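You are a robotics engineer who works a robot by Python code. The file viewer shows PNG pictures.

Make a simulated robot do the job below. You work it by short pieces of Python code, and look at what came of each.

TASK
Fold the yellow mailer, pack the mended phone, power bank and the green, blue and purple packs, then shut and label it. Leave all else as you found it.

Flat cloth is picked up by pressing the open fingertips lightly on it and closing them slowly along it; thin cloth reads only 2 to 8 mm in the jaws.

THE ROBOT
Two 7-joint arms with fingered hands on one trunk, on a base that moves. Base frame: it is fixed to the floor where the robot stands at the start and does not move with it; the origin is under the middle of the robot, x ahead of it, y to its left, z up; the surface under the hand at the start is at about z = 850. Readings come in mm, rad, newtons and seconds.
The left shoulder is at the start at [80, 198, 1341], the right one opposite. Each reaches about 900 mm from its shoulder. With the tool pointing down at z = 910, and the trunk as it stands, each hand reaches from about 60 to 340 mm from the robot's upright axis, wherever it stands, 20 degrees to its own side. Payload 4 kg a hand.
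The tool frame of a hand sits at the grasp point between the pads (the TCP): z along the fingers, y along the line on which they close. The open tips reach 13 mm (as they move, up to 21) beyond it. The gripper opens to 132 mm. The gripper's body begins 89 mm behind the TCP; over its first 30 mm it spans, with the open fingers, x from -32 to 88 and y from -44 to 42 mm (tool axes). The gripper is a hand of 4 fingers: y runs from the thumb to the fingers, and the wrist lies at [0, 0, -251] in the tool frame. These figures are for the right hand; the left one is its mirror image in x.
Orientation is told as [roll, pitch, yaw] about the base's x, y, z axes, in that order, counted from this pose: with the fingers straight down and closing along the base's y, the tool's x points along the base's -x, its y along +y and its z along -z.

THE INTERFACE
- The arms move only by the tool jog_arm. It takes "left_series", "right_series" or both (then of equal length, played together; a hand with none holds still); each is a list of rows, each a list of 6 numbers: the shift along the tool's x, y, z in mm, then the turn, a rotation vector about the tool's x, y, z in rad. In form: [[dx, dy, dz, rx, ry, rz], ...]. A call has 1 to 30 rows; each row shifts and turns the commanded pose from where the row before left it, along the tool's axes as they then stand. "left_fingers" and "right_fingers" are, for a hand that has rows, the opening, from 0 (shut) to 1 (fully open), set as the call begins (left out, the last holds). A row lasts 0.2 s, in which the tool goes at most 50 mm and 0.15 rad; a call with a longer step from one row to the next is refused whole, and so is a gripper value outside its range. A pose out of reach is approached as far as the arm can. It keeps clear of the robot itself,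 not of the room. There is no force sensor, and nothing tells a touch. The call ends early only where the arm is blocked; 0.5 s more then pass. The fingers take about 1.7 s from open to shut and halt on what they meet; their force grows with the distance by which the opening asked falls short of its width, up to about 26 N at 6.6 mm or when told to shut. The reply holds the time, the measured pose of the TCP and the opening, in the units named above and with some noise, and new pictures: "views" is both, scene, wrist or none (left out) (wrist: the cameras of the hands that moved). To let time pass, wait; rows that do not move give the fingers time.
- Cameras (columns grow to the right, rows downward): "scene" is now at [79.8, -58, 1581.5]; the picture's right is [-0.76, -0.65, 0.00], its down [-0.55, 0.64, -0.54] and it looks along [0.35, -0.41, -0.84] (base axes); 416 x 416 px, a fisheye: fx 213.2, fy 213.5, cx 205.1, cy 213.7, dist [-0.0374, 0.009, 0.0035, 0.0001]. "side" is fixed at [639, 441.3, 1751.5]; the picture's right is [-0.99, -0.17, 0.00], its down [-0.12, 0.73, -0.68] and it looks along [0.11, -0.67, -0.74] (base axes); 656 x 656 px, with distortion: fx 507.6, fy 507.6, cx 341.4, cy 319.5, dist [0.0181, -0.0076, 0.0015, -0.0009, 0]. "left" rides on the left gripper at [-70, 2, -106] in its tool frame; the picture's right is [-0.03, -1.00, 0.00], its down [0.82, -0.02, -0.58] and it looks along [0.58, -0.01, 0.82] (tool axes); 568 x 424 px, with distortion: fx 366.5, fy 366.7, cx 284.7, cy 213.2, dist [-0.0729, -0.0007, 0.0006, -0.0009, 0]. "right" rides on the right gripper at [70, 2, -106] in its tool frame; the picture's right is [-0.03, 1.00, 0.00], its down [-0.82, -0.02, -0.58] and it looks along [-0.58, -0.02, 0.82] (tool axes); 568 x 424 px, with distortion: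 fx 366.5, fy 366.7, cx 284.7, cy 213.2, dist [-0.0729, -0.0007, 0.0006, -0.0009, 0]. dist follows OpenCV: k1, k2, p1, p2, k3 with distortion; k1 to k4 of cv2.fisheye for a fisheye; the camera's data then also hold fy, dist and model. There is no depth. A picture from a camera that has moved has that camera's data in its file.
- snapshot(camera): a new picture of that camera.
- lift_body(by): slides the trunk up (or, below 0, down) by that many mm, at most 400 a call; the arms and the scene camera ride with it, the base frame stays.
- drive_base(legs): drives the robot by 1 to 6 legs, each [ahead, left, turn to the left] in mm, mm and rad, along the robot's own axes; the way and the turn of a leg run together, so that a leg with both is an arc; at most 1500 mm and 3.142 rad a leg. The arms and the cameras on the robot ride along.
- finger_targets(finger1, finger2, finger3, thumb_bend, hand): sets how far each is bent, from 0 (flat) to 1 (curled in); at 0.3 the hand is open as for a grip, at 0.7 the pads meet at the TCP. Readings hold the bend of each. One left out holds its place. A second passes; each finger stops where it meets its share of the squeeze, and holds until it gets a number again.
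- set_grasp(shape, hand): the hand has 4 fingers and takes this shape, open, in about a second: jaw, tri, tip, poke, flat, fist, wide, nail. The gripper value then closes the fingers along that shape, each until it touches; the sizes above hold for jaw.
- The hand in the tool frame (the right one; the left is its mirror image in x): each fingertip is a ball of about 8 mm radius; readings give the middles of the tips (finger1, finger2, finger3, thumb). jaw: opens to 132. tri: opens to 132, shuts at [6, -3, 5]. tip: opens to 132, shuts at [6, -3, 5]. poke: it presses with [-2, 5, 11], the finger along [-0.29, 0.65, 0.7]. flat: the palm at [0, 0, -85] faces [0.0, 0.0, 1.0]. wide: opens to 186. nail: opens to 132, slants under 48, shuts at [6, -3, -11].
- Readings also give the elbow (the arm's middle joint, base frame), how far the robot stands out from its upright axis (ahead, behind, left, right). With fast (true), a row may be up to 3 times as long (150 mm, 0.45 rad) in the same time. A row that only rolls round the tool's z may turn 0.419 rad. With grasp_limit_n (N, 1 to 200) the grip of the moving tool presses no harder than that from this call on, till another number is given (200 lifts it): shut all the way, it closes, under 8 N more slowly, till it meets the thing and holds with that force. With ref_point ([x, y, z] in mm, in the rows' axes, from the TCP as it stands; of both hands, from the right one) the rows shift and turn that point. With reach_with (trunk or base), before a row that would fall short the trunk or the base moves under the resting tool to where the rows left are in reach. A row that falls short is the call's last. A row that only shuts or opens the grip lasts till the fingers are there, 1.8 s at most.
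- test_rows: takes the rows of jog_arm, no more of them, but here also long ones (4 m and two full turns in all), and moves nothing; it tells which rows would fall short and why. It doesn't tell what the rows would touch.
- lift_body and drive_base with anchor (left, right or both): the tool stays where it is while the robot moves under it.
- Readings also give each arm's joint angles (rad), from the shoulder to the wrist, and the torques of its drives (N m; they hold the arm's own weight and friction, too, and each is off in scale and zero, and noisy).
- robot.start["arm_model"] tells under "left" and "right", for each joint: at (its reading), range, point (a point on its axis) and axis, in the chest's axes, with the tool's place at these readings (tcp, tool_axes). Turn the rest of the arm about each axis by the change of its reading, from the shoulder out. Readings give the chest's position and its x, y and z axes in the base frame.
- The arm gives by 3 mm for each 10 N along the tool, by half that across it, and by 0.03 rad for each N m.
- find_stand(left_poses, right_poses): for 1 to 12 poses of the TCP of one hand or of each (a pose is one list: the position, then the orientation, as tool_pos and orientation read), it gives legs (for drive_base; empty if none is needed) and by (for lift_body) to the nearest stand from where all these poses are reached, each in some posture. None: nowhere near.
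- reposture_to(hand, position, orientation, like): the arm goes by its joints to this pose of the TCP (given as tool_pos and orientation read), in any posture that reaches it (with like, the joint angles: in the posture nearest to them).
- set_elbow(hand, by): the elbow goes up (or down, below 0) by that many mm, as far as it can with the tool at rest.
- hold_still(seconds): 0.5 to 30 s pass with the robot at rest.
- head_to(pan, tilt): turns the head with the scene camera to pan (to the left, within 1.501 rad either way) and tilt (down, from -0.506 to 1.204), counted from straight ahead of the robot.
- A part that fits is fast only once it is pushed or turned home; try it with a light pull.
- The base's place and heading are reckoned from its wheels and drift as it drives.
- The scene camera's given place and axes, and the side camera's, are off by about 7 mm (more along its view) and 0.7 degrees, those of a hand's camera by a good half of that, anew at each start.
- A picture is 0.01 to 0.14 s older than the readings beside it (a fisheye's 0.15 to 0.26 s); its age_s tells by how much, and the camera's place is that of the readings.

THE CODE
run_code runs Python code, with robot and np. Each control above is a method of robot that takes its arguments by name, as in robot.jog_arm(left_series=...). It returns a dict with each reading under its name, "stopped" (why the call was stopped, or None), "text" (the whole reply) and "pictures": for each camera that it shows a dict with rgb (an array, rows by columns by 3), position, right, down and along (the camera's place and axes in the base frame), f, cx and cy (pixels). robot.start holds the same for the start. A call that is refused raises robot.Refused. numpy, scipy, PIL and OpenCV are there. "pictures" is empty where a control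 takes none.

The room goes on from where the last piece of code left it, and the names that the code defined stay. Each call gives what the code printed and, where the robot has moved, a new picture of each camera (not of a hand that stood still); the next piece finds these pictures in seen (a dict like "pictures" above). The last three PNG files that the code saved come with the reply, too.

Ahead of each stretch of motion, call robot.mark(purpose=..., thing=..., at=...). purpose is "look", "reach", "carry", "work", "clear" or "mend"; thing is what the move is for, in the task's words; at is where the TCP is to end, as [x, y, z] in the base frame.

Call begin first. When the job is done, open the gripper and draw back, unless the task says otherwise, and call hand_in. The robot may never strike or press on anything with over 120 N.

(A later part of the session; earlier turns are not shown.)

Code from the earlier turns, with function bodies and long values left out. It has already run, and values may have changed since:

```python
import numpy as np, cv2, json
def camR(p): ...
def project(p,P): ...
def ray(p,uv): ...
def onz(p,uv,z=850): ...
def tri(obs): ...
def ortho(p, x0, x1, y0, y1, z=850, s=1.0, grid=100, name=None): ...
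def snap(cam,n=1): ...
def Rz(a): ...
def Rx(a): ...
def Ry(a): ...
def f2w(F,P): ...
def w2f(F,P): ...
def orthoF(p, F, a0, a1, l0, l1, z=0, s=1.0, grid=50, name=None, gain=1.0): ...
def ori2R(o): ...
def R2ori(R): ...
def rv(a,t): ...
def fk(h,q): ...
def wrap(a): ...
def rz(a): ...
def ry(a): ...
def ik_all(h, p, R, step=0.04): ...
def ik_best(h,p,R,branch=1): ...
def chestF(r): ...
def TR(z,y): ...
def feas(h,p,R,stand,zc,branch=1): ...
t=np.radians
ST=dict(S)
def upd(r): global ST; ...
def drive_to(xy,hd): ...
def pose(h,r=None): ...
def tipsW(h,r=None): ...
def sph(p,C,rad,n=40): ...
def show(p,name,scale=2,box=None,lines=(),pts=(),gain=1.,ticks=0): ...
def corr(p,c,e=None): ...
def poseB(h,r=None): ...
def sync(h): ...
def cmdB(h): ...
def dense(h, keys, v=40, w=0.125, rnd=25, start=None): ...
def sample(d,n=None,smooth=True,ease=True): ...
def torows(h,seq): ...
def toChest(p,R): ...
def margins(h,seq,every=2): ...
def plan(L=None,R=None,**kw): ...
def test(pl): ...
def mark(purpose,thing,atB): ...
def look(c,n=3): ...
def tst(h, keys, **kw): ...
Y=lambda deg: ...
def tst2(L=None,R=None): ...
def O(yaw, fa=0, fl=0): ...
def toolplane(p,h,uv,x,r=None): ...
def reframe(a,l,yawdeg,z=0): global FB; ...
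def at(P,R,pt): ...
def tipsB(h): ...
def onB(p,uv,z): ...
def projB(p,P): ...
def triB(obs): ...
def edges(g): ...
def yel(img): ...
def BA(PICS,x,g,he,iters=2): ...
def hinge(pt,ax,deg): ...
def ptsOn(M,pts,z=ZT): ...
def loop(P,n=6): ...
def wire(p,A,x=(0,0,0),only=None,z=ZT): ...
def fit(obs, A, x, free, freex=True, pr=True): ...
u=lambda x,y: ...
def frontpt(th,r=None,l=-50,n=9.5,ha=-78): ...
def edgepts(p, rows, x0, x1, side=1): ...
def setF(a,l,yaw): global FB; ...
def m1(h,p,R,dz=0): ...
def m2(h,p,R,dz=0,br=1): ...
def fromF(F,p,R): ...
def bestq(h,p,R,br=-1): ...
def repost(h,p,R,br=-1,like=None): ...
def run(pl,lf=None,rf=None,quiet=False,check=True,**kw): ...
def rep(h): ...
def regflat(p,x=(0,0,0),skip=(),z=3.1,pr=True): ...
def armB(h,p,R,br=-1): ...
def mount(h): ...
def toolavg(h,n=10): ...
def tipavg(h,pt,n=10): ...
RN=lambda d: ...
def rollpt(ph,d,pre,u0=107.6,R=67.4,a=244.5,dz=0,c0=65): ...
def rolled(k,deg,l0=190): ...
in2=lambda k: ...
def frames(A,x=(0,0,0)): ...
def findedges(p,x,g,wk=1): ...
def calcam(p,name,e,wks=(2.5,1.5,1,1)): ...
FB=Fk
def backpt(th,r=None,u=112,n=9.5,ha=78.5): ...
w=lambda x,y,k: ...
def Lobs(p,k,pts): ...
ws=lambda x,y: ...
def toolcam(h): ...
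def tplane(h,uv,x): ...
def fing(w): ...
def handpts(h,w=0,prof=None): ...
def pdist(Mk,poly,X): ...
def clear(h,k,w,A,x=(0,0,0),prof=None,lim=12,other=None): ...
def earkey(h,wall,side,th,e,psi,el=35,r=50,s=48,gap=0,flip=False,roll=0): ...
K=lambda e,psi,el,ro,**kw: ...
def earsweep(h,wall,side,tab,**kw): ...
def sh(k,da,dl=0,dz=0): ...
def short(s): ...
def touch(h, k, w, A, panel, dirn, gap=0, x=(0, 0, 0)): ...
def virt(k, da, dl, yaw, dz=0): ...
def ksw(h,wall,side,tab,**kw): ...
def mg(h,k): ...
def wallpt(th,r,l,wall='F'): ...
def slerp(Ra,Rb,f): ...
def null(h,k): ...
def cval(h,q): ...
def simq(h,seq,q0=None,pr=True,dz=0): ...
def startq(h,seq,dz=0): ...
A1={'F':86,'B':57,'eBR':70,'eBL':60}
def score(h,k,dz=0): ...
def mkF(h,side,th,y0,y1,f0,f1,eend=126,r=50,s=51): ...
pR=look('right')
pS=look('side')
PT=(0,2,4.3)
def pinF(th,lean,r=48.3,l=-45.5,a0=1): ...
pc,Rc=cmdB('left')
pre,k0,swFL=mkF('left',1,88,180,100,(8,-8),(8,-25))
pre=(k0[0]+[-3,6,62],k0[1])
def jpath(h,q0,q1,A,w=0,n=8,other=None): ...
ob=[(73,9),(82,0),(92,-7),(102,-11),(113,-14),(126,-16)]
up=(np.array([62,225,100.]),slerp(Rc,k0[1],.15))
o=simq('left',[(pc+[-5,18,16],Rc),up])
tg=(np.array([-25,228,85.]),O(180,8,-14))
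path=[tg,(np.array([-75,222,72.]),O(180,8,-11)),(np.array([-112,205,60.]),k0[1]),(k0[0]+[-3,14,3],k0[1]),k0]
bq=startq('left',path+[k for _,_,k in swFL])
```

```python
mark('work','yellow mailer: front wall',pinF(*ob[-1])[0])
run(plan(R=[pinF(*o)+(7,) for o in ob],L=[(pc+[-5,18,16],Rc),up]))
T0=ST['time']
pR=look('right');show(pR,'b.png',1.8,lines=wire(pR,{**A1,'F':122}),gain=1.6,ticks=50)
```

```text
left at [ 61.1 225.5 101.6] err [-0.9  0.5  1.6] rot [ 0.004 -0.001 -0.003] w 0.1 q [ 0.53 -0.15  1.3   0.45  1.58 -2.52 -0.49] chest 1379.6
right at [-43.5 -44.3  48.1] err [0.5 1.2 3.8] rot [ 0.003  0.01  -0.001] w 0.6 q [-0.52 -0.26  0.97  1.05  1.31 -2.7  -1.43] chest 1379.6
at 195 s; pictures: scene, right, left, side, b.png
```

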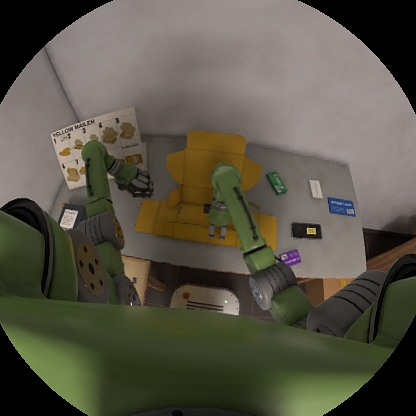

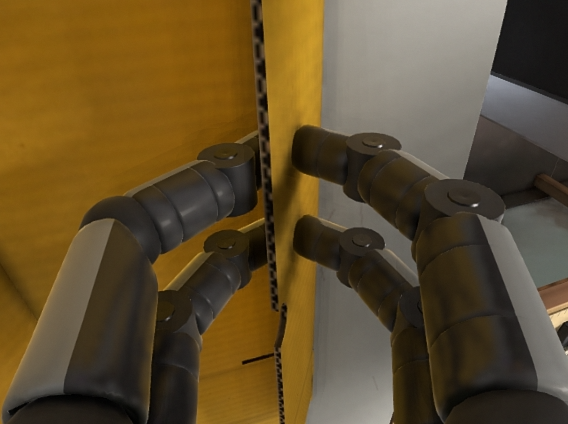

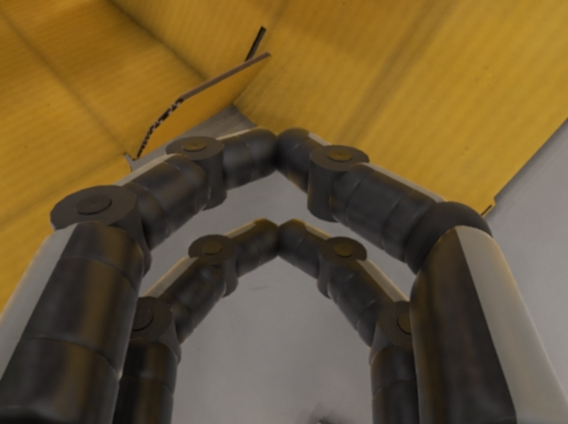

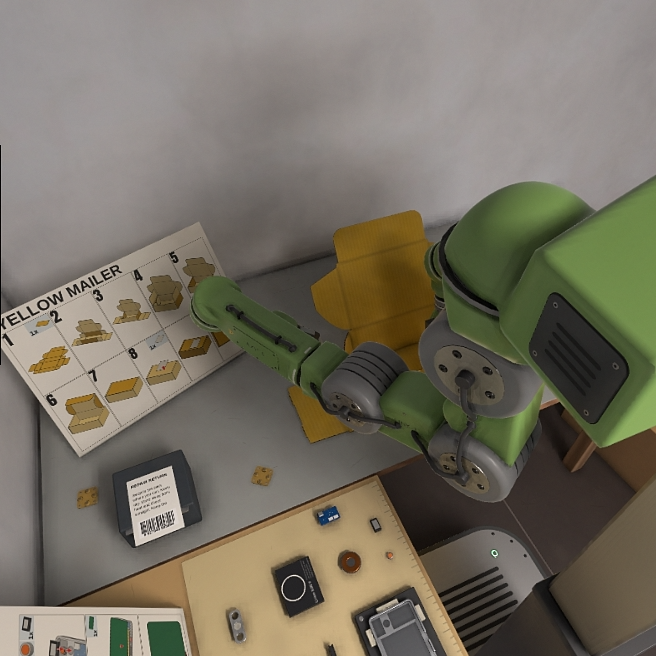

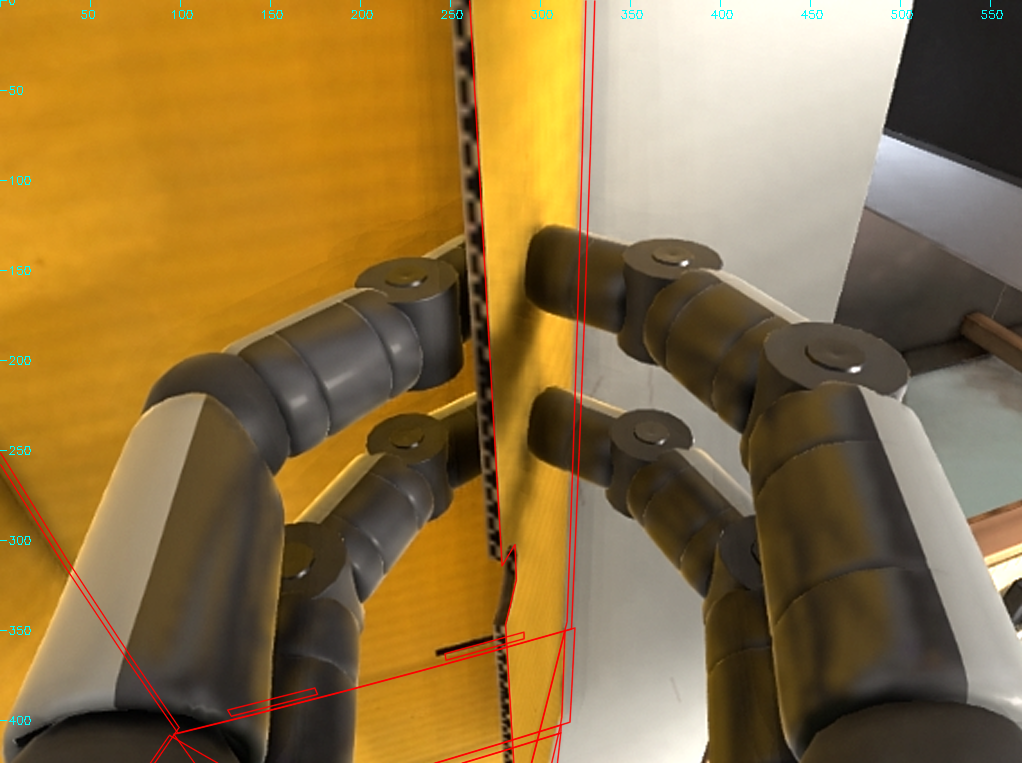

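```python
path=[tg,(np.array([-78,200,76.]),O(180,8,-10)),(k0[0]+[0,6,6],k0[1]),(k0[0]+[1,0,0],k0[1])]
bq=startq('left',path+[k for _,_,k in swFL]);simq('left',path+[k for _,_,k in swFL],bq[1])
mark('reach','yellow mailer: front left ear',k0[0])
repost('left',*tg,like=bq[1])
pl=plan(L=path[1:],v=25)
for k in pl['left']: print(k[0].round(),clear('left',k,0,{**A1,'F':122},x=(3,0,0),lim=20))
```

```text
left margin 0.15 0.28 0.30 0.31 0.34 0.38 0.41 0.42 0.41 0.40 0.39 0.38 0.40 0.42 0.44 0.44 
   body 136 118 107 109 112 114 119 126 129 134 140 146 147 149 150 153 
   end [ 0.29 -0.31  0.25  2.01  1.41 -2.43 -2.15]
left at [-25.  227.6  84.2] err [ 0.  -0.4 -0.8] rot [ 0.002 -0.    -0.   ] w 0.1 q [ 0.48 -0.7   1.12  1.51  1.22 -2.43 -1.01] chest 1373.1
[-31. 225.  85.] 
[-48. 216.  82.] 
[-68. 206.  79.] eFL:f2.0 18.3
[-87. 195.  74.] 
[-109.  184.   67.] 
[-117.  173.   58.] 
[-116.  169.   53.]
at 198 s; pictures: scene, left, side
```

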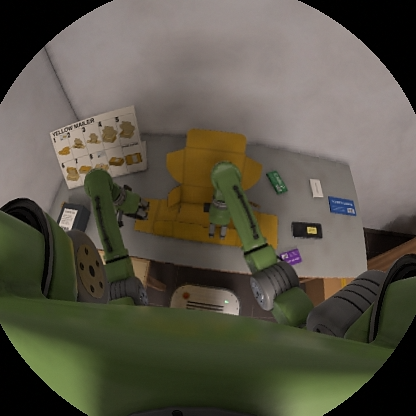

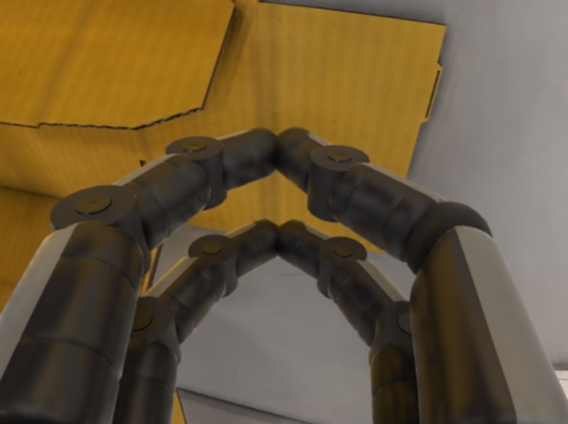

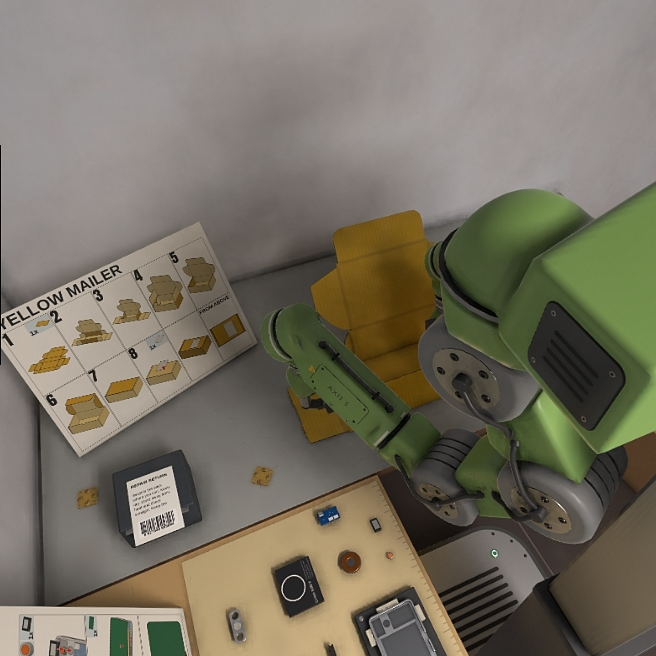

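```python
pL=look('left')
obs=[(pL,'IL',(-70.6,279.4),(446,25)),(pL,'AL',(-78,197),(259,2)),(pL,'eFL',(-136.5,189.7,0.3),(203,108)),(pL,'eFL',(-149,165,0.3),(138,128)),(pL,'F',(-153.3,117,0.3),(38,125)),(pL,'IL',(-55,279.4),(441,62))]
A2,x2=fit(obs,{**A1,'F':122},np.array([3,0,0.]),['F'])
show(pL,'b.png',1.8,lines=wire(pL,A2,x2),gain=1.3,ticks=50)
pl=plan(L=path[1:]+[(k[0],k[1],12) for _,_,k in swFL],v=25,w=0.14)
print(len(pl['left']),robot.test_rows(left_series=torows('left',pl['left']))['text'][:500])
simq('left',pl['left']);
```

```text
x [14.2  2.9  1.8] {'F': 116.6} res [ 3.   1.1 -1.4 -2.9  0.8 -1.1 -1.3  0.7 -2.   3.5 -0.3  1.2]
18 left hand would fall short: row 6 (row 6: the arm would meet the robot's body; short by 8.0 mm and 0.0 rad; another posture of the arm reaches the last pose; with reach_with the robot looks for a place from which the rows are in reach)
left fingertips at the last pose, as now bent (base frame): [[677.0, -152.0, 888.0], [653.0, -174.0, 902.0], [660.0, -182.0, 903.0], [685.0, -160.0, 888.0]]
left margin 0.43 0.35 0.28 0.22 0.16 0.16 0.19 0.24 0.28 0.34 0.39 0.43 0.46 0.49 0.52 0.55 0.55 0.55 
   body 93 85 79 75 72 77 80 81 84 89 95 99 103 107 111 115 119 120 
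   end [ 0.29 -0.56  0.71  1.72  1.32 -2.31 -2.26]
at 198 s; pictures: scene, side, b.png
```

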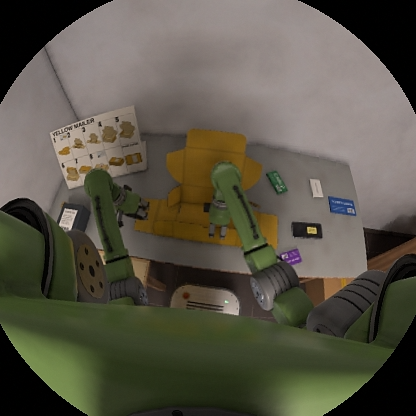

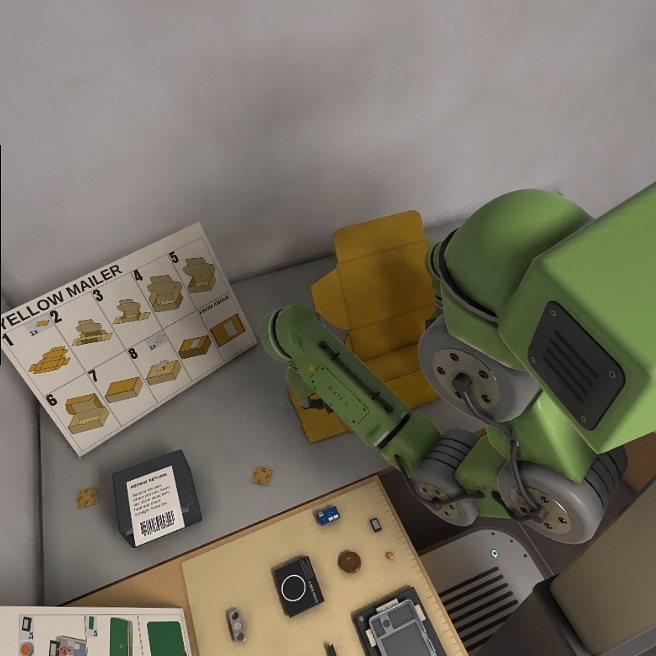

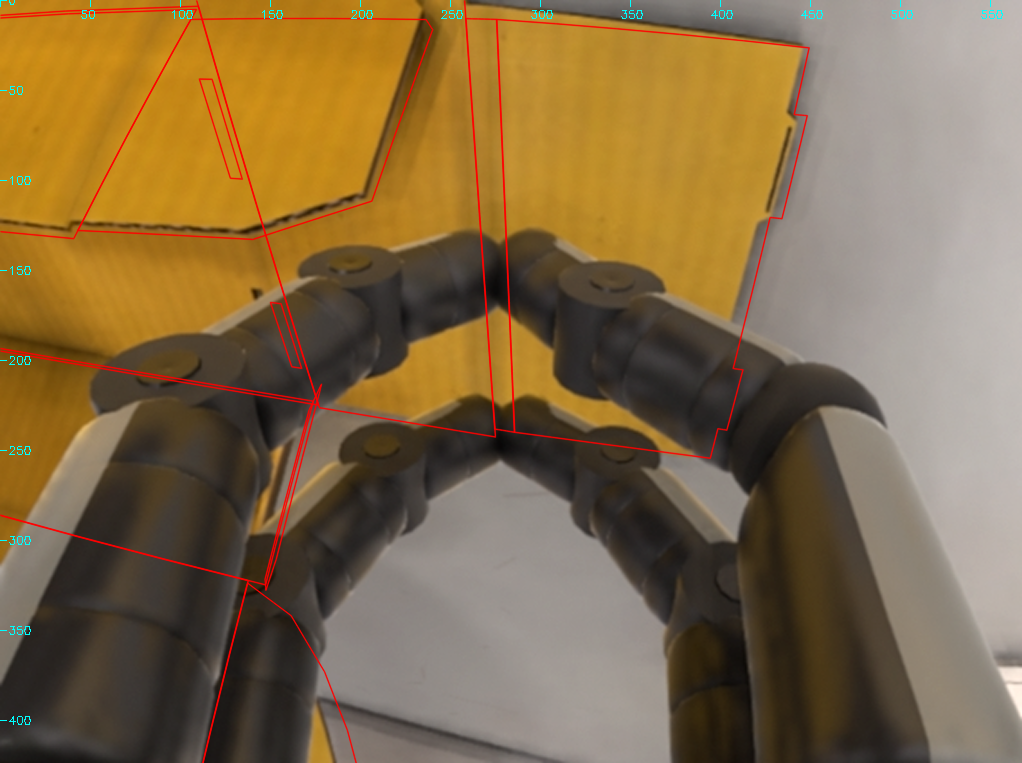

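```python
reframe(5.5,0,0)
pre,k0,swFL=mkF('left',1,86,180,100,(5,-8),(8,-25))
ks=[k for e,_,k in swFL if e>=24]
path=[(np.array([-68,203,74.]),O(175,6,-12)),(ks[0][0]+[-2,6,5],ks[0][1]),ks[0]]
pl=plan(L=path+[(k[0],k[1],12) for k in ks[1:]],v=25,w=0.14)
print(len(pl['left']),robot.test_rows(left_series=torows('left',pl['left']))['text'][:500])
simq('left',pl['left']);
for k in plan(L=path,v=22)['left']: print(k[0].round(),clear('left',k,0,{**A1,'F':120},lim=20))
for e,th,k in swFL: print(e,k[0].round(0),clear('left',k,0,{**A1,'eFL':e},other=(pinF(86,0),0)))
```

```text
14 every row is in reach
left fingertips at the last pose, as now bent (base frame): [[679.0, -155.0, 889.0], [654.0, -177.0, 904.0], [662.0, -185.0, 905.0], [687.0, -163.0, 890.0]]
left margin 0.43 0.37 0.33 0.30 0.33 0.39 0.44 0.48 0.50 0.50 0.51 0.52 0.52 0.52 
   body 94 88 85 84 90 95 101 105 109 113 117 121 124 125 
   end [ 0.28 -0.52  0.66  1.75  1.34 -2.34 -2.23]
[-36. 225.  84.] 
[-51. 216.  80.] 
[-67. 204.  75.] eFL:f2.0 11.3
[-83. 191.  67.] eFL:f3.0 10.7
[-90. 179.  59.] eFL:f3.0 11.6
[-88. 174.  54.] eFL:f3.0 7.9
0 [-109.  169.   54.] eFL:f2.1 -0.2
12 [-99. 172.  54.] eFL:f2.1 -0.2
24 [-88. 174.  54.] eFL:f2.1 -0.5
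36 [-78. 174.  54.] eFL:f2.1 -0.2
48 [-67. 171.  54.] eFL:f2.1 -0.3
60 [-57. 167.  54.] eFL:f2.1 -0.4
72 [-49. 161.  54.] eFL:f2.1 -0.2
84 [-42. 153.  54.] eFL:f2.1 -0.3
96 [-36. 145.  53.] eFL:f2.1 -0.1
108 [-32. 137.  53.] eFL:f2.1 -0.2
120 [-30. 128.  52.] eFL:f2.1.25 -0.3, F:f2.1.75 10.2
126 [-29. 124.  52.] eFL:f2.1.25 -0.2, F:f2.1.75 9.0
at 198 s; pictures: scene, side
```

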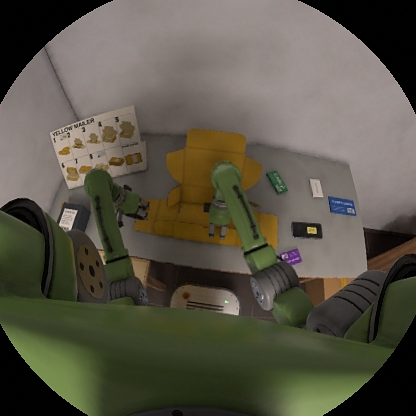

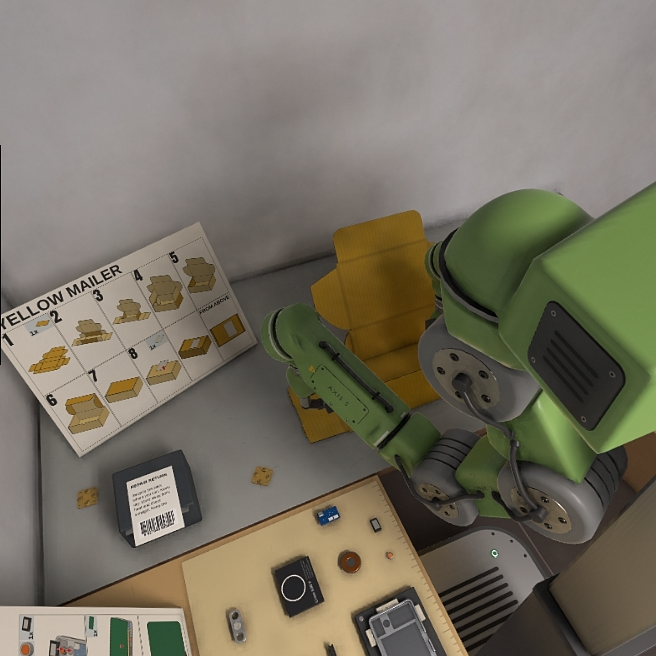

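```python
w0=(ks[0][0]+[-3.5,-0.5,0],ks[0][1])
run(plan(L=path[:1]+[(w0[0]+[-1,7,6],w0[1]),w0],v=16))
upd(robot.hold_still(seconds=float(max(0.5,23-(ST['time']-T0)))));rep('right')
pR=look('right');show(pR,'b.png',1.8,lines=wire(pR,{**A1,'F':120}),gain=1.6,ticks=50)
pL=look('left');show(pL,'c.png',1.8,lines=wire(pL,{**A1,'F':120}),gain=1.3,ticks=50)
```

```text
STOPPED: stopped in row 4 (left hand): the arm was blocked (arm near the robot's body); the commanded pose is now the measured one
left at [-40.9 219.9  80.4] err [50.6 46.5 25.9] rot [-0.063  0.018  0.233] w 0.1 q [ 0.47 -0.73  1.08  1.57  1.2  -2.42 -1.04] chest 1375.9
Traceback (most recent call last):
  File "code137", line 3, in <module>
    run(plan(L=path[:1]+[(w0[0]+[-1,7,6],w0[1]),w0],v=16))
    ~~~^^^^^^^^^^^^^^^^^^^^^^^^^^^^^^^^^^^^^^^^^^^^^^^^^^^
  File "code39", line 17, in run
    raise RuntimeError(str(r['stopped'])+str(bad))
RuntimeError: stopped in row 4 (left hand): the arm was blocked (arm near the robot's body); the commanded pose is now the measured one[]
at 199 s; pictures: scene, left, side
```

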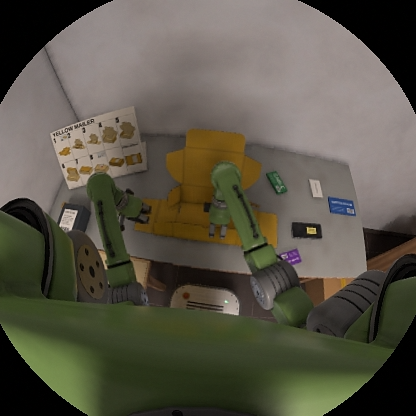

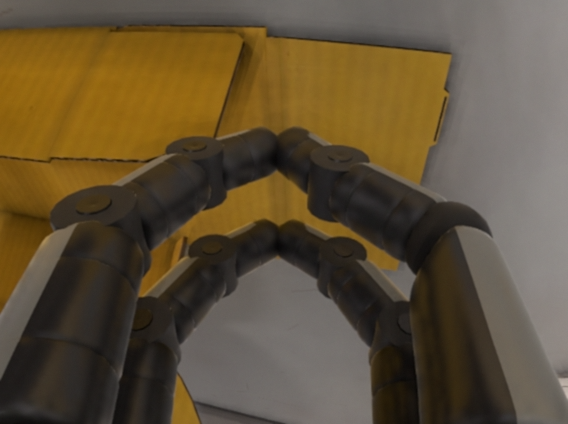

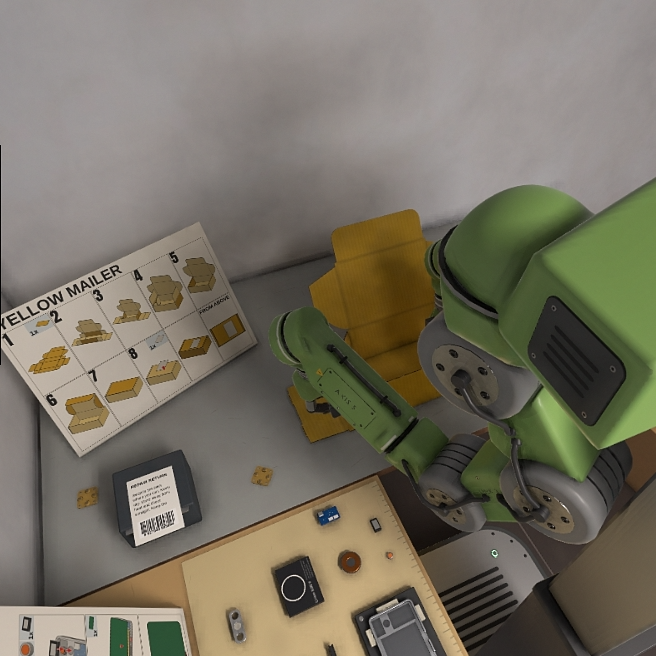

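```python
cB=w2f(FB,[*ST['robot x, y, heading'][:2],850]);print(cB)
SET=[('right','Rnow',cmdB('right')),('left','Lnow',cmdB('left')),('left','FL0',swFL[0][2]),('left','FLe',swFL[-1][2]),
('right','scR',(np.array([0,-280,40.]),O(0,0,55))),('left','scL',(np.array([0,280,40.]),O(180,0,-55))),('right','upR',(np.array([0,-110,140.]),O(0,0,15))),('left','upL',(np.array([0,110,140.]),O(180,0,-15))),
('right','rlR',(np.array([0,-150,100.]),O(0,0,35))),('left','rlL',(np.array([0,150,100.]),O(180,0,-35))),('right','earR',(np.array([45,-120,55.]),O(0,-20,0))),('left','earL',(np.array([45,120,55.]),O(180,-20,0))),('right','fin',(np.array([0,-117,35.]),O(0,0,0))),('left','fin',(np.array([0,117,35.]),O(180,0,0)))]
print(' '*20,' '.join('%5s'%n for _,n,_ in SET))
for st in [(0,0,0,0),(-60,0,0,0),(-90,0,0,0),(-120,0,0,0),(-90,30,0,0),(-90,0,0,40)]:
    print('%20s'%(st,),' '.join('%5.2f'%mg(h,virt(k,*st)) for h,n,k in SET))
for da in (-60,-90,-120):
    print(da);simq('left',[virt(cmdB('left'),da*f,0,0) for f in (.25,.5,.75,1)]+[virt(k,da,0,0) for k in [w0]+[k for e,_,k in swFL if e>=24]])
    simq('right',[virt(cmdB('right'),da*f,0,0) for f in (.25,.5,.75,1)])
```

```text
[-411.04733303  -39.6181607     0.        ]
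                      Rnow  Lnow   FL0   FLe   scR   scL   upR   upL   rlR   rlL  earR  earL   fin   fin
        (0, 0, 0, 0)  0.38  0.44  0.40  0.57  0.32  0.18  0.26  0.24  0.44  0.30  0.33  0.33  0.60  0.60
      (-60, 0, 0, 0)  0.48  0.48  0.50  0.66  0.43  0.31  0.38  0.26  0.54  0.41  0.40  0.36  0.62  0.60
      (-90, 0, 0, 0)  0.47  0.49  0.51  0.67  0.47  0.36  0.37  0.33  0.55  0.44  0.42  0.41  0.70  0.65
     (-120, 0, 0, 0)  0.47  0.57  0.58  0.68  0.51 -1.00  0.48  0.39  0.64  0.55  0.40  0.41  0.70  0.70
     (-90, 30, 0, 0)  0.46  0.53  0.54  0.71  0.40  0.41  0.35  0.33  0.53  0.51  0.42  0.41  0.70  0.66
     (-90, 0, 0, 40)  0.58  0.69  0.61  0.67  0.50 -1.00  0.53  0.48  0.70  0.59  0.49  0.52  0.79  0.79
-60
left margin 0.45 0.46 0.47 0.48 0.49 0.50 0.54 0.55 0.55 0.55 0.55 0.56 0.56 0.57 0.57 
   body 102 109 116 125 110 112 116 121 126 132 137 141 145 149 151 
   end [ 0.23 -0.34  0.66  1.56  1.3  -2.29 -2.23]
right margin 0.26 0.28 0.30 0.32 
   body 187 190 192 195 
   end [-0.45 -0.04  0.95  0.8   1.15 -2.54 -1.65]
-90
left margin 0.46 0.47 0.48 0.51 0.57 0.57 0.56 0.56 0.56 0.56 0.56 0.57 0.58 0.58 0.59 
   body 105 116 129 140 123 124 129 135 142 147 153 158 162 166 168 
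   end [ 0.22 -0.21  0.6   1.49  1.29 -2.27 -2.22]
right margin 0.26 0.28 0.29 0.33 
   body 189 193 198 203 
   end [-0.43  0.11  0.8   0.77  1.13 -2.53 -1.69]
-120
left margin 0.46 0.48 0.51 0.54 0.57 0.57 0.57 0.57 0.57 0.57 0.59 0.61 0.63 0.66 0.66 
   body 109 125 140 159 137 139 145 152 159 166 169 172 173 175 176 
   end [ 0.2  -0.15  0.67  1.32  1.24 -2.2  -2.27]
right margin 0.26 0.30 0.33 0.39 
   body 190 196 203 212 
   end [-0.4   0.27  0.67  0.72  1.08 -2.47 -1.76]
at 199 s; pictures: none, as the robot has not moved
```

```python
pS=look('side');show(pS,'a.png',3,box=(330,400,656,656),ticks=20,gain=1.6)
print('bench edge',onB(pS,[(379,477),(425,565),(470,652)],0).round())
print('base corner',onB(pS,[(425,552),(480,530),(522,545),(548,575)],-600).round())
pL=look('left');pR=look('right')
print(ST['stands out'])
```

```text
bench edge [[-186.  184.    0.]
 [-355.  181.    0.]
 [-487.  179.    0.]]
base corner [[-189.    5. -600.]
 [-198. -171. -600.]
 [-279. -258. -600.]
 [-371. -274. -600.]]
[485.0, 275.0, 387.0, 300.0]
at 200 s; pictures: a.png
```

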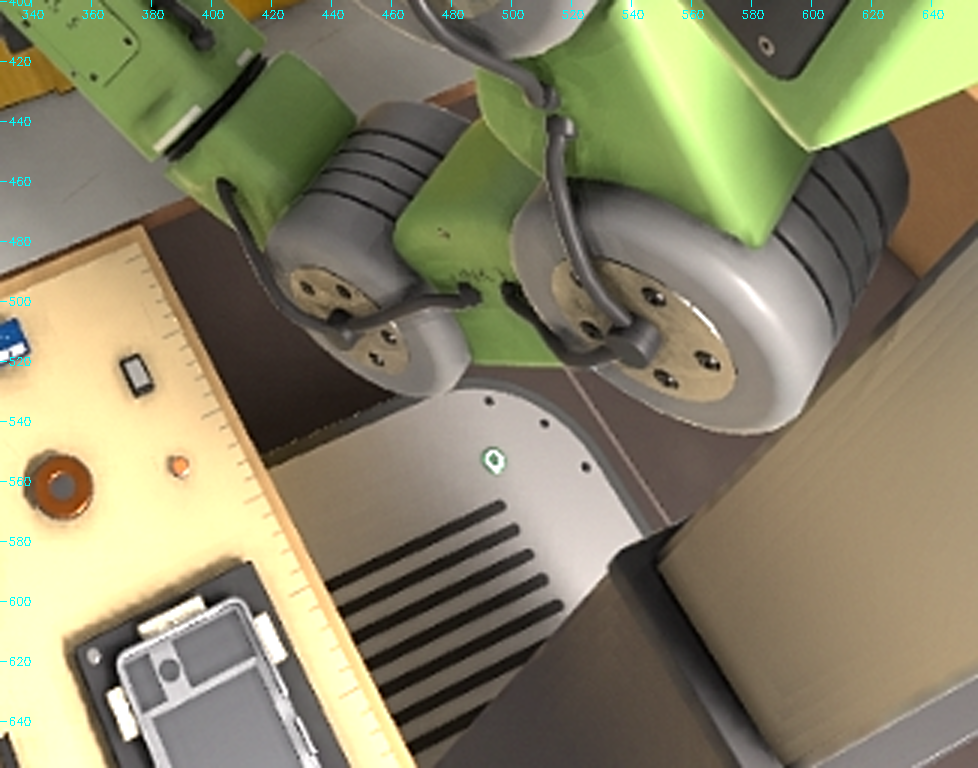

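```python
mark('reach','yellow mailer: front left ear',cmdB('left')[0])
r=upd(robot.drive_base(legs=[[-85,0,0]],anchor='both'));print(r['stopped'],ST['robot x, y, heading'],ST['time'])
rep('left');rep('right')
pR=look('right');show(pR,'b.png',1.8,lines=wire(pR,{**A1,'F':120}),gain=1.6,ticks=50)
pL=look('left');show(pL,'c.png',1.8,lines=wire(pL,{**A1,'F':120}),gain=1.3,ticks=50)
```

```text
None [289.2, 141.4, -1.036] 201.8
left at [-42.4 221.5  81.4] err [-1.5  1.5  1. ] rot [-0.     0.     0.002] w 0.1 q [ 0.36 -0.43  1.06  1.29  1.16 -2.37 -0.97] chest 1371.5
right at [-48.1 -45.8  51.8] err [ 1.4 -0.3  7.5] rot [ 0.002  0.005 -0.002] w 0.9 q [-0.43  0.08  0.86  0.77  1.18 -2.59 -1.63] chest 1371.5
at 202 s; pictures: scene, side, b.png, c.png
```

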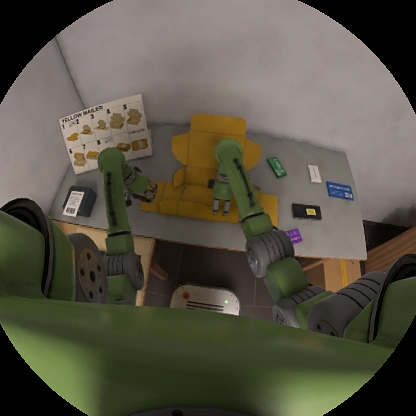

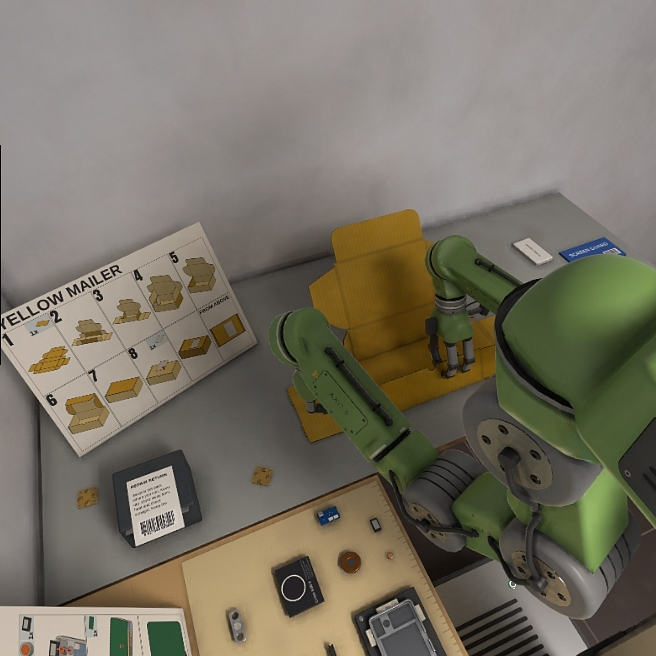

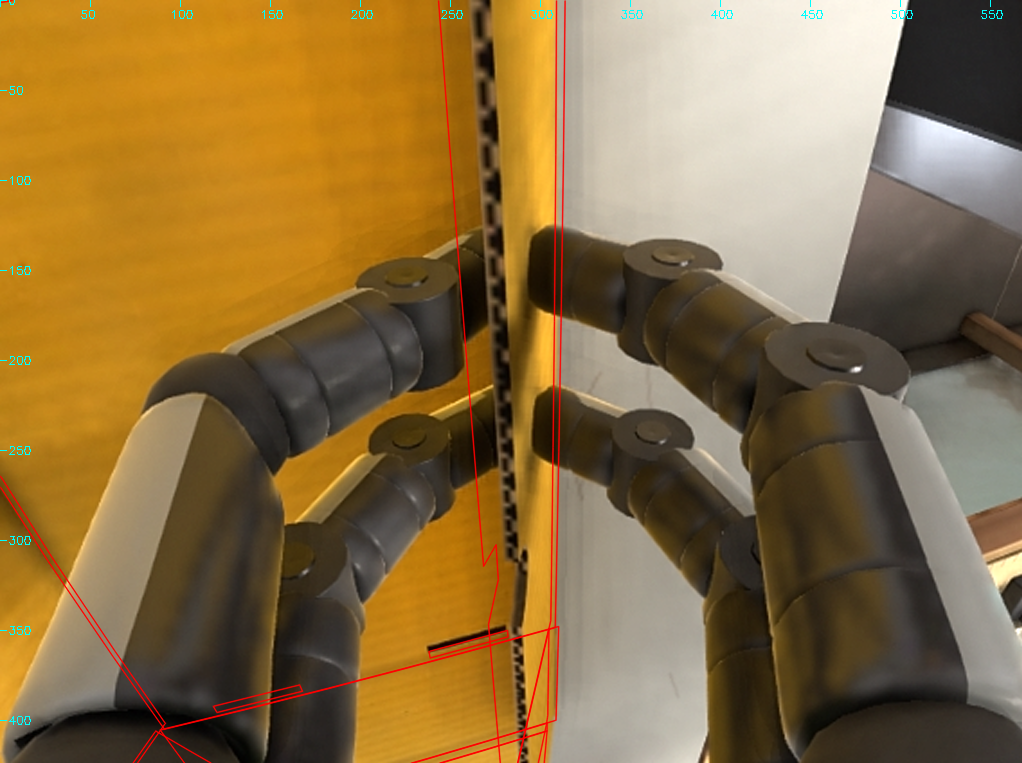

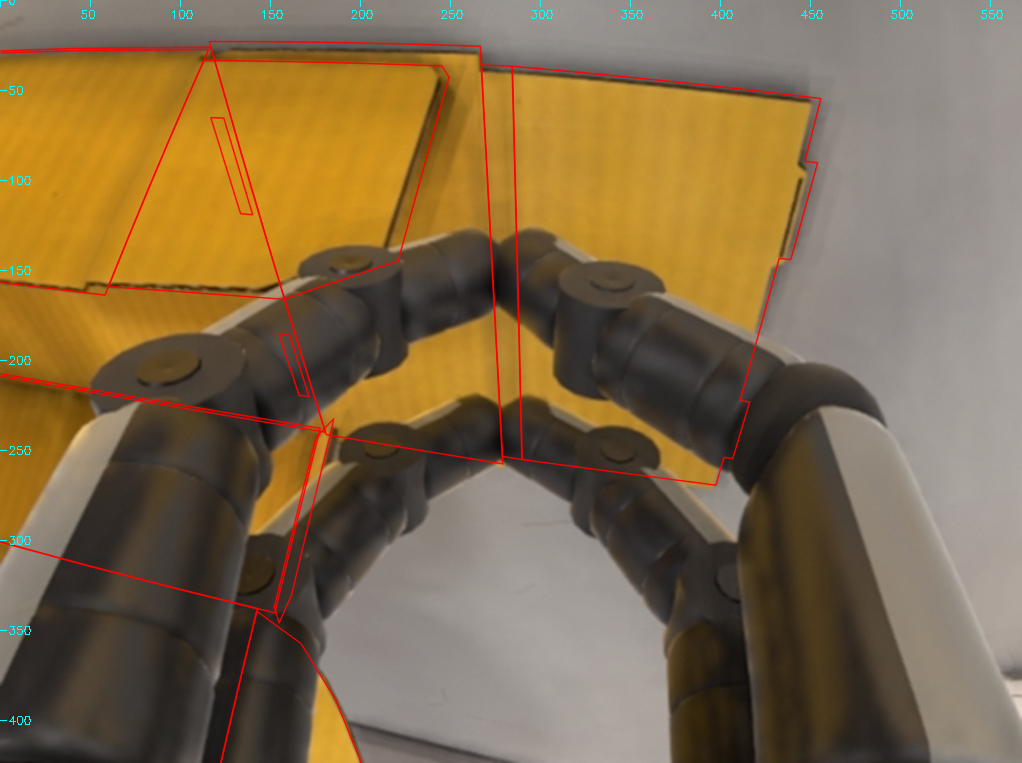

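```python
pl=plan(L=[(np.array([-72,205,75.]),O(175,6,-12)),(w0[0]+[-2,7,6],w0[1]),w0],v=18)
for k in pl['left']: print(k[0].round(),clear('left',k,0,{**A1,'F':114},x=(1,-2,0),lim=20))
run(pl)
upd(robot.hold_still(seconds=15));rep('right')
pR=look('right');show(pR,'b.png',1.8,lines=wire(pR,{**A1,'F':114}),gain=1.6,ticks=50)
pL=look('left');show(pL,'c.png',1.8,lines=wire(pL,{**A1,'F':114}),gain=1.3,ticks=50)
```

```text
[-47. 218.  80.] 
[-62. 211.  78.] eFL:f2.0 17.5
[-76. 202.  74.] eFL:f2.0 9.0
[-89. 190.  67.] eFL:f3.0 11.0
[-93. 178.  58.] eFL:f3.0 10.2
[-92. 173.  54.] eFL:f3.0 7.0
left at [-91.4 174.8  56.1] err [0.1 1.3 1.6] rot [ 0.004 -0.002  0.004] w 0.1 q [ 0.23 -0.63  1.01  1.48  1.04 -2.27 -1.18] chest 1376.4
right at [-46.6 -45.7  52.1] err [ 2.9 -0.2  7.8] rot [ 0.003  0.005 -0.   ] w 1.3 q [-0.43  0.09  0.84  0.78  1.17 -2.58 -1.65] chest 1376.4
at 219 s; pictures: scene, left, side, b.png, c.png
```

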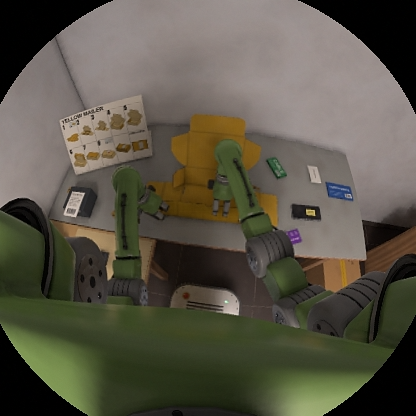

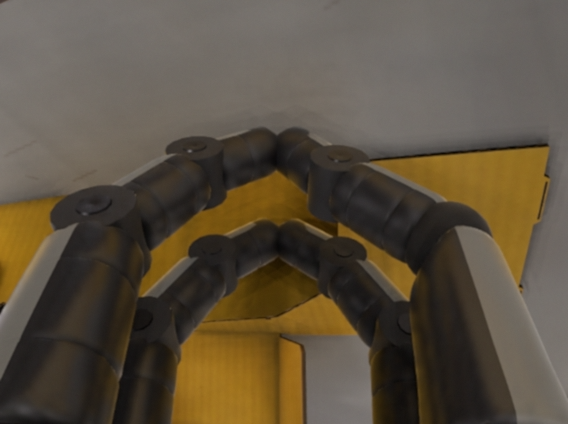

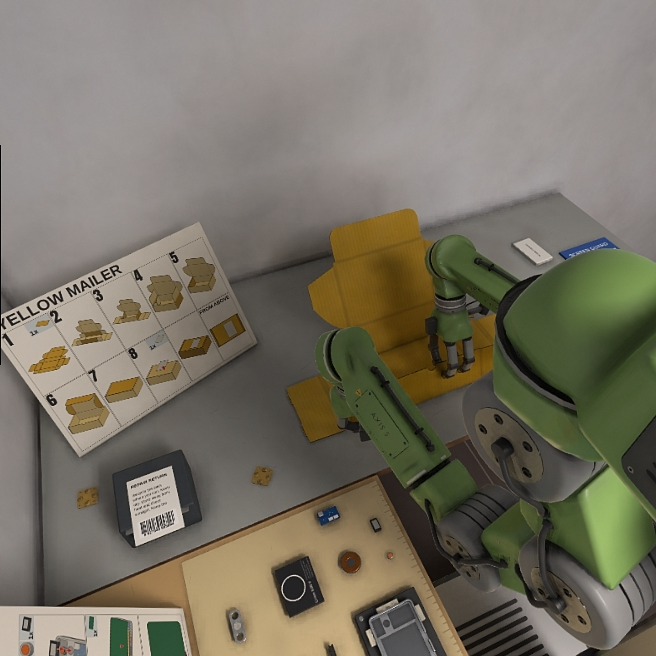

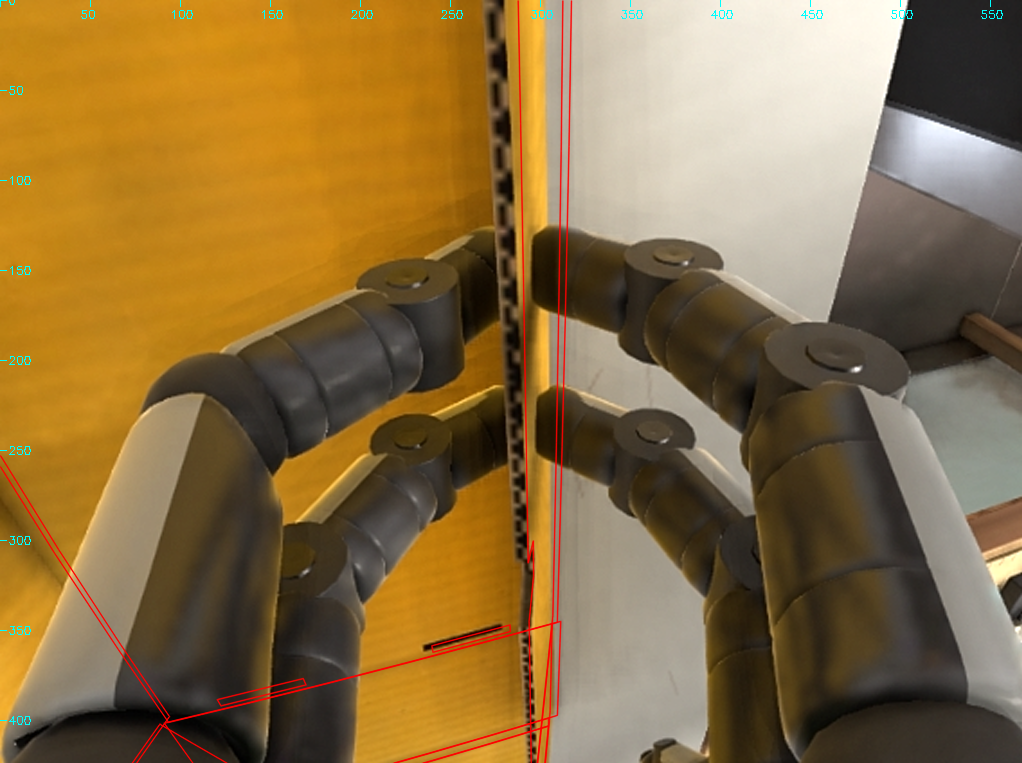

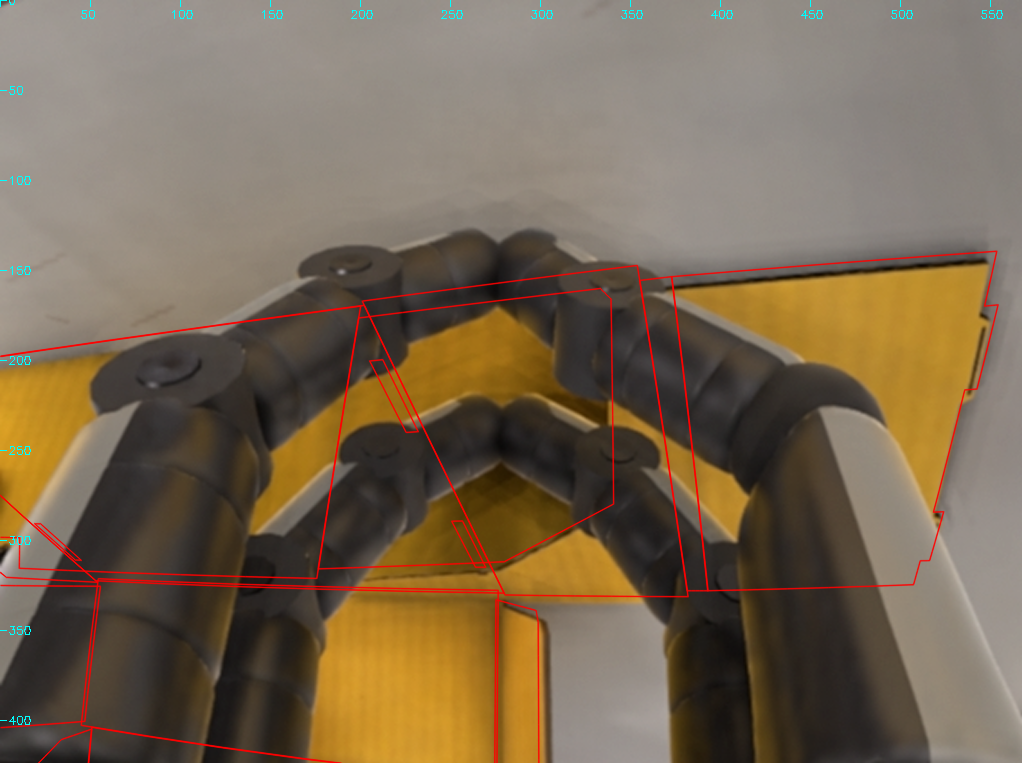

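```python
reframe(3.5,-2,0)
sync('right');p_,R_=cmdB('right');tipn=p_+R_@np.array(PT);print(tipn)
a0=tipn[0]-51.3*np.sin(t(22))+76.5;l0=tipn[1];print(a0)
kr=[pinF(th,le,r,l0,a0)+(7,) for th,le,r in ((105,-11,52),(96,-4,53),(86,3,53.5))]
mark('work','yellow mailer: front left ear',swFL[-1][2][0])
run(plan(R=kr))
pR=look('right');show(pR,'b.png',1.8,lines=wire(pR,{**A1,'F':86}),gain=1.6,ticks=50)
pL=look('left');show(pL,'c.png',1.8,lines=wire(pL,{**A1,'F':86,'eFL':20}),gain=1.3,ticks=50)
```

```text
[-53.25592771 -43.65774839  48.53265933]
4.026754043155435
right at [-75.2 -44.6  58.8] err [-0.8 -1.  -0.6] rot [ 0.002  0.001 -0.007] w 1.1 q [-0.54 -0.26  0.86  1.3   0.85 -2.35 -1.74] chest 1376.4
at 221 s; pictures: scene, right, side, b.png, c.png
```

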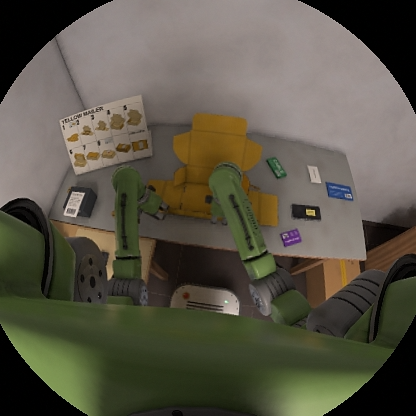

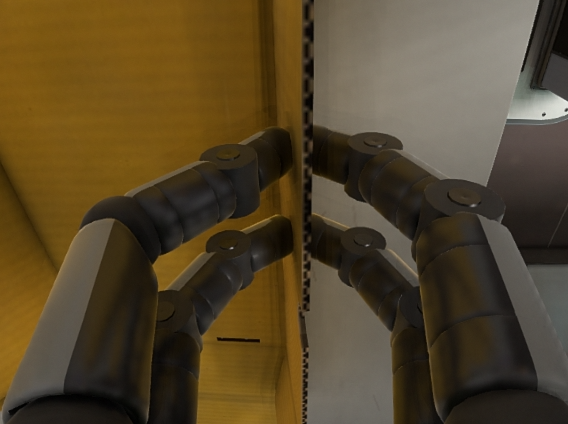

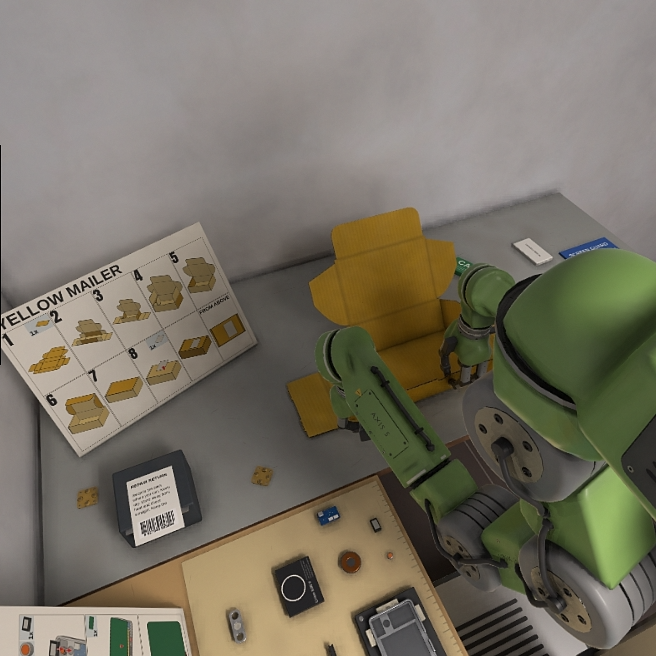

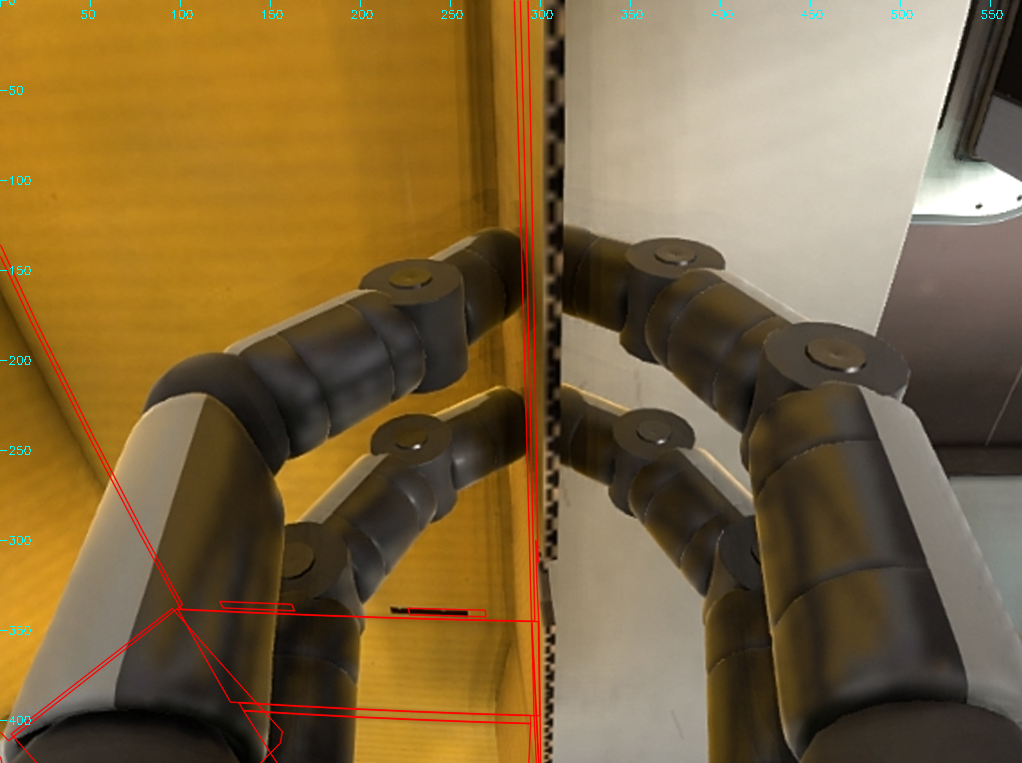

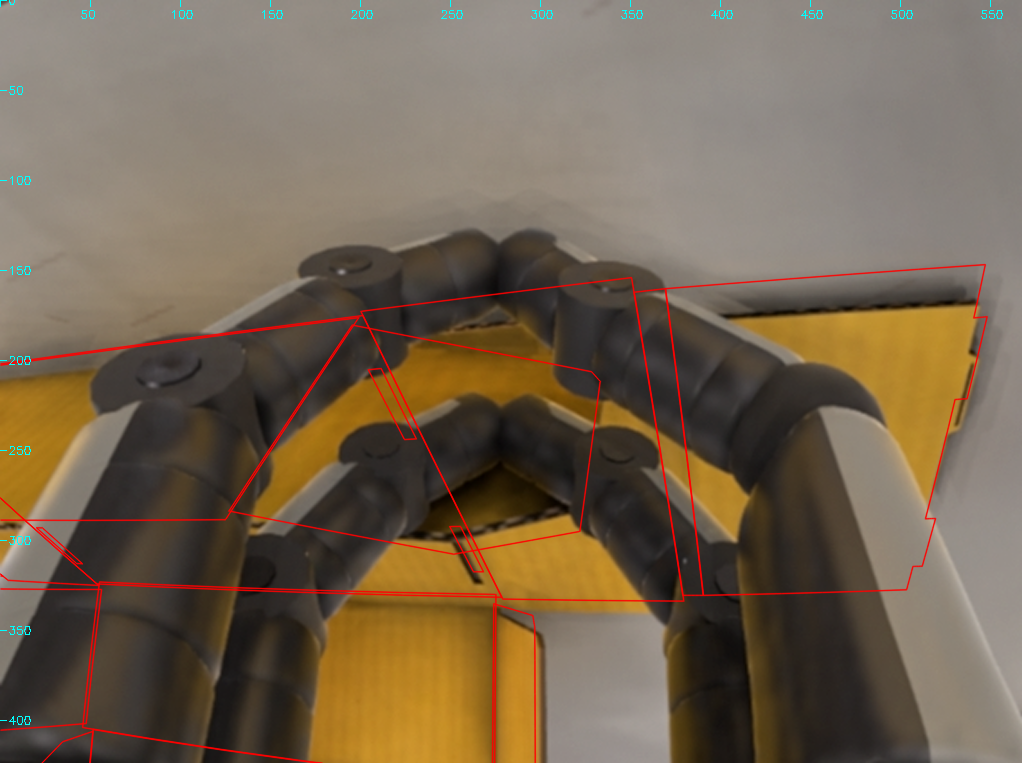

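```python
obs=[(pL,'IL',(-70.6,279.4),(542,167.5)),(pL,'IL',(-27,279.4),(528,239)),(pL,'base',(56.4,114.7),(266.5,323)),(pL,'IL',((-73.5,205),(-70.6,279.4)),(410,176)),(pL,'B',((80,117),(153,117)),(275,380)),(pL,'eFL',((-151,117),(-149,165)),(235,297)),
(pR,'base',(-24.7,114.7),(217,338.5)),(pR,'base',(-56.4,114.7),(259.5,340.5)),(pR,'F',((-153.3,-100,1.6),(-153.3,100,1.6)),(307,20)),(pR,'F',((-153.3,-100,1.6),(-153.3,100,1.6)),(307,400)),(pR,'base',((-75,-100),(-75,100)),(274,60)),(pR,'base',((75,-100),(75,100)),(5,152))]
A2,x2=fit(obs,{**A1,'F':80,'eFL':15},np.array([7,0,0.]),['F','eFL'])
show(pR,'b.png',1.8,lines=wire(pR,A2,x2),gain=1.6,ticks=50);show(pL,'c.png',1.8,lines=wire(pL,A2,x2),gain=1.3,ticks=50)
```

```text
x [ 6.4 -0.6 -0.9] {'F': 80.9, 'eFL': 11.2} res [ 1.6 -0.5 -1.9 -2.5 -0.  -0.   1.7  0.   0.  -1.   0.2 -1.2 -0.2  2.2
 -4.7  0.6 -5.2]
at 221 s; pictures: b.png, c.png
```

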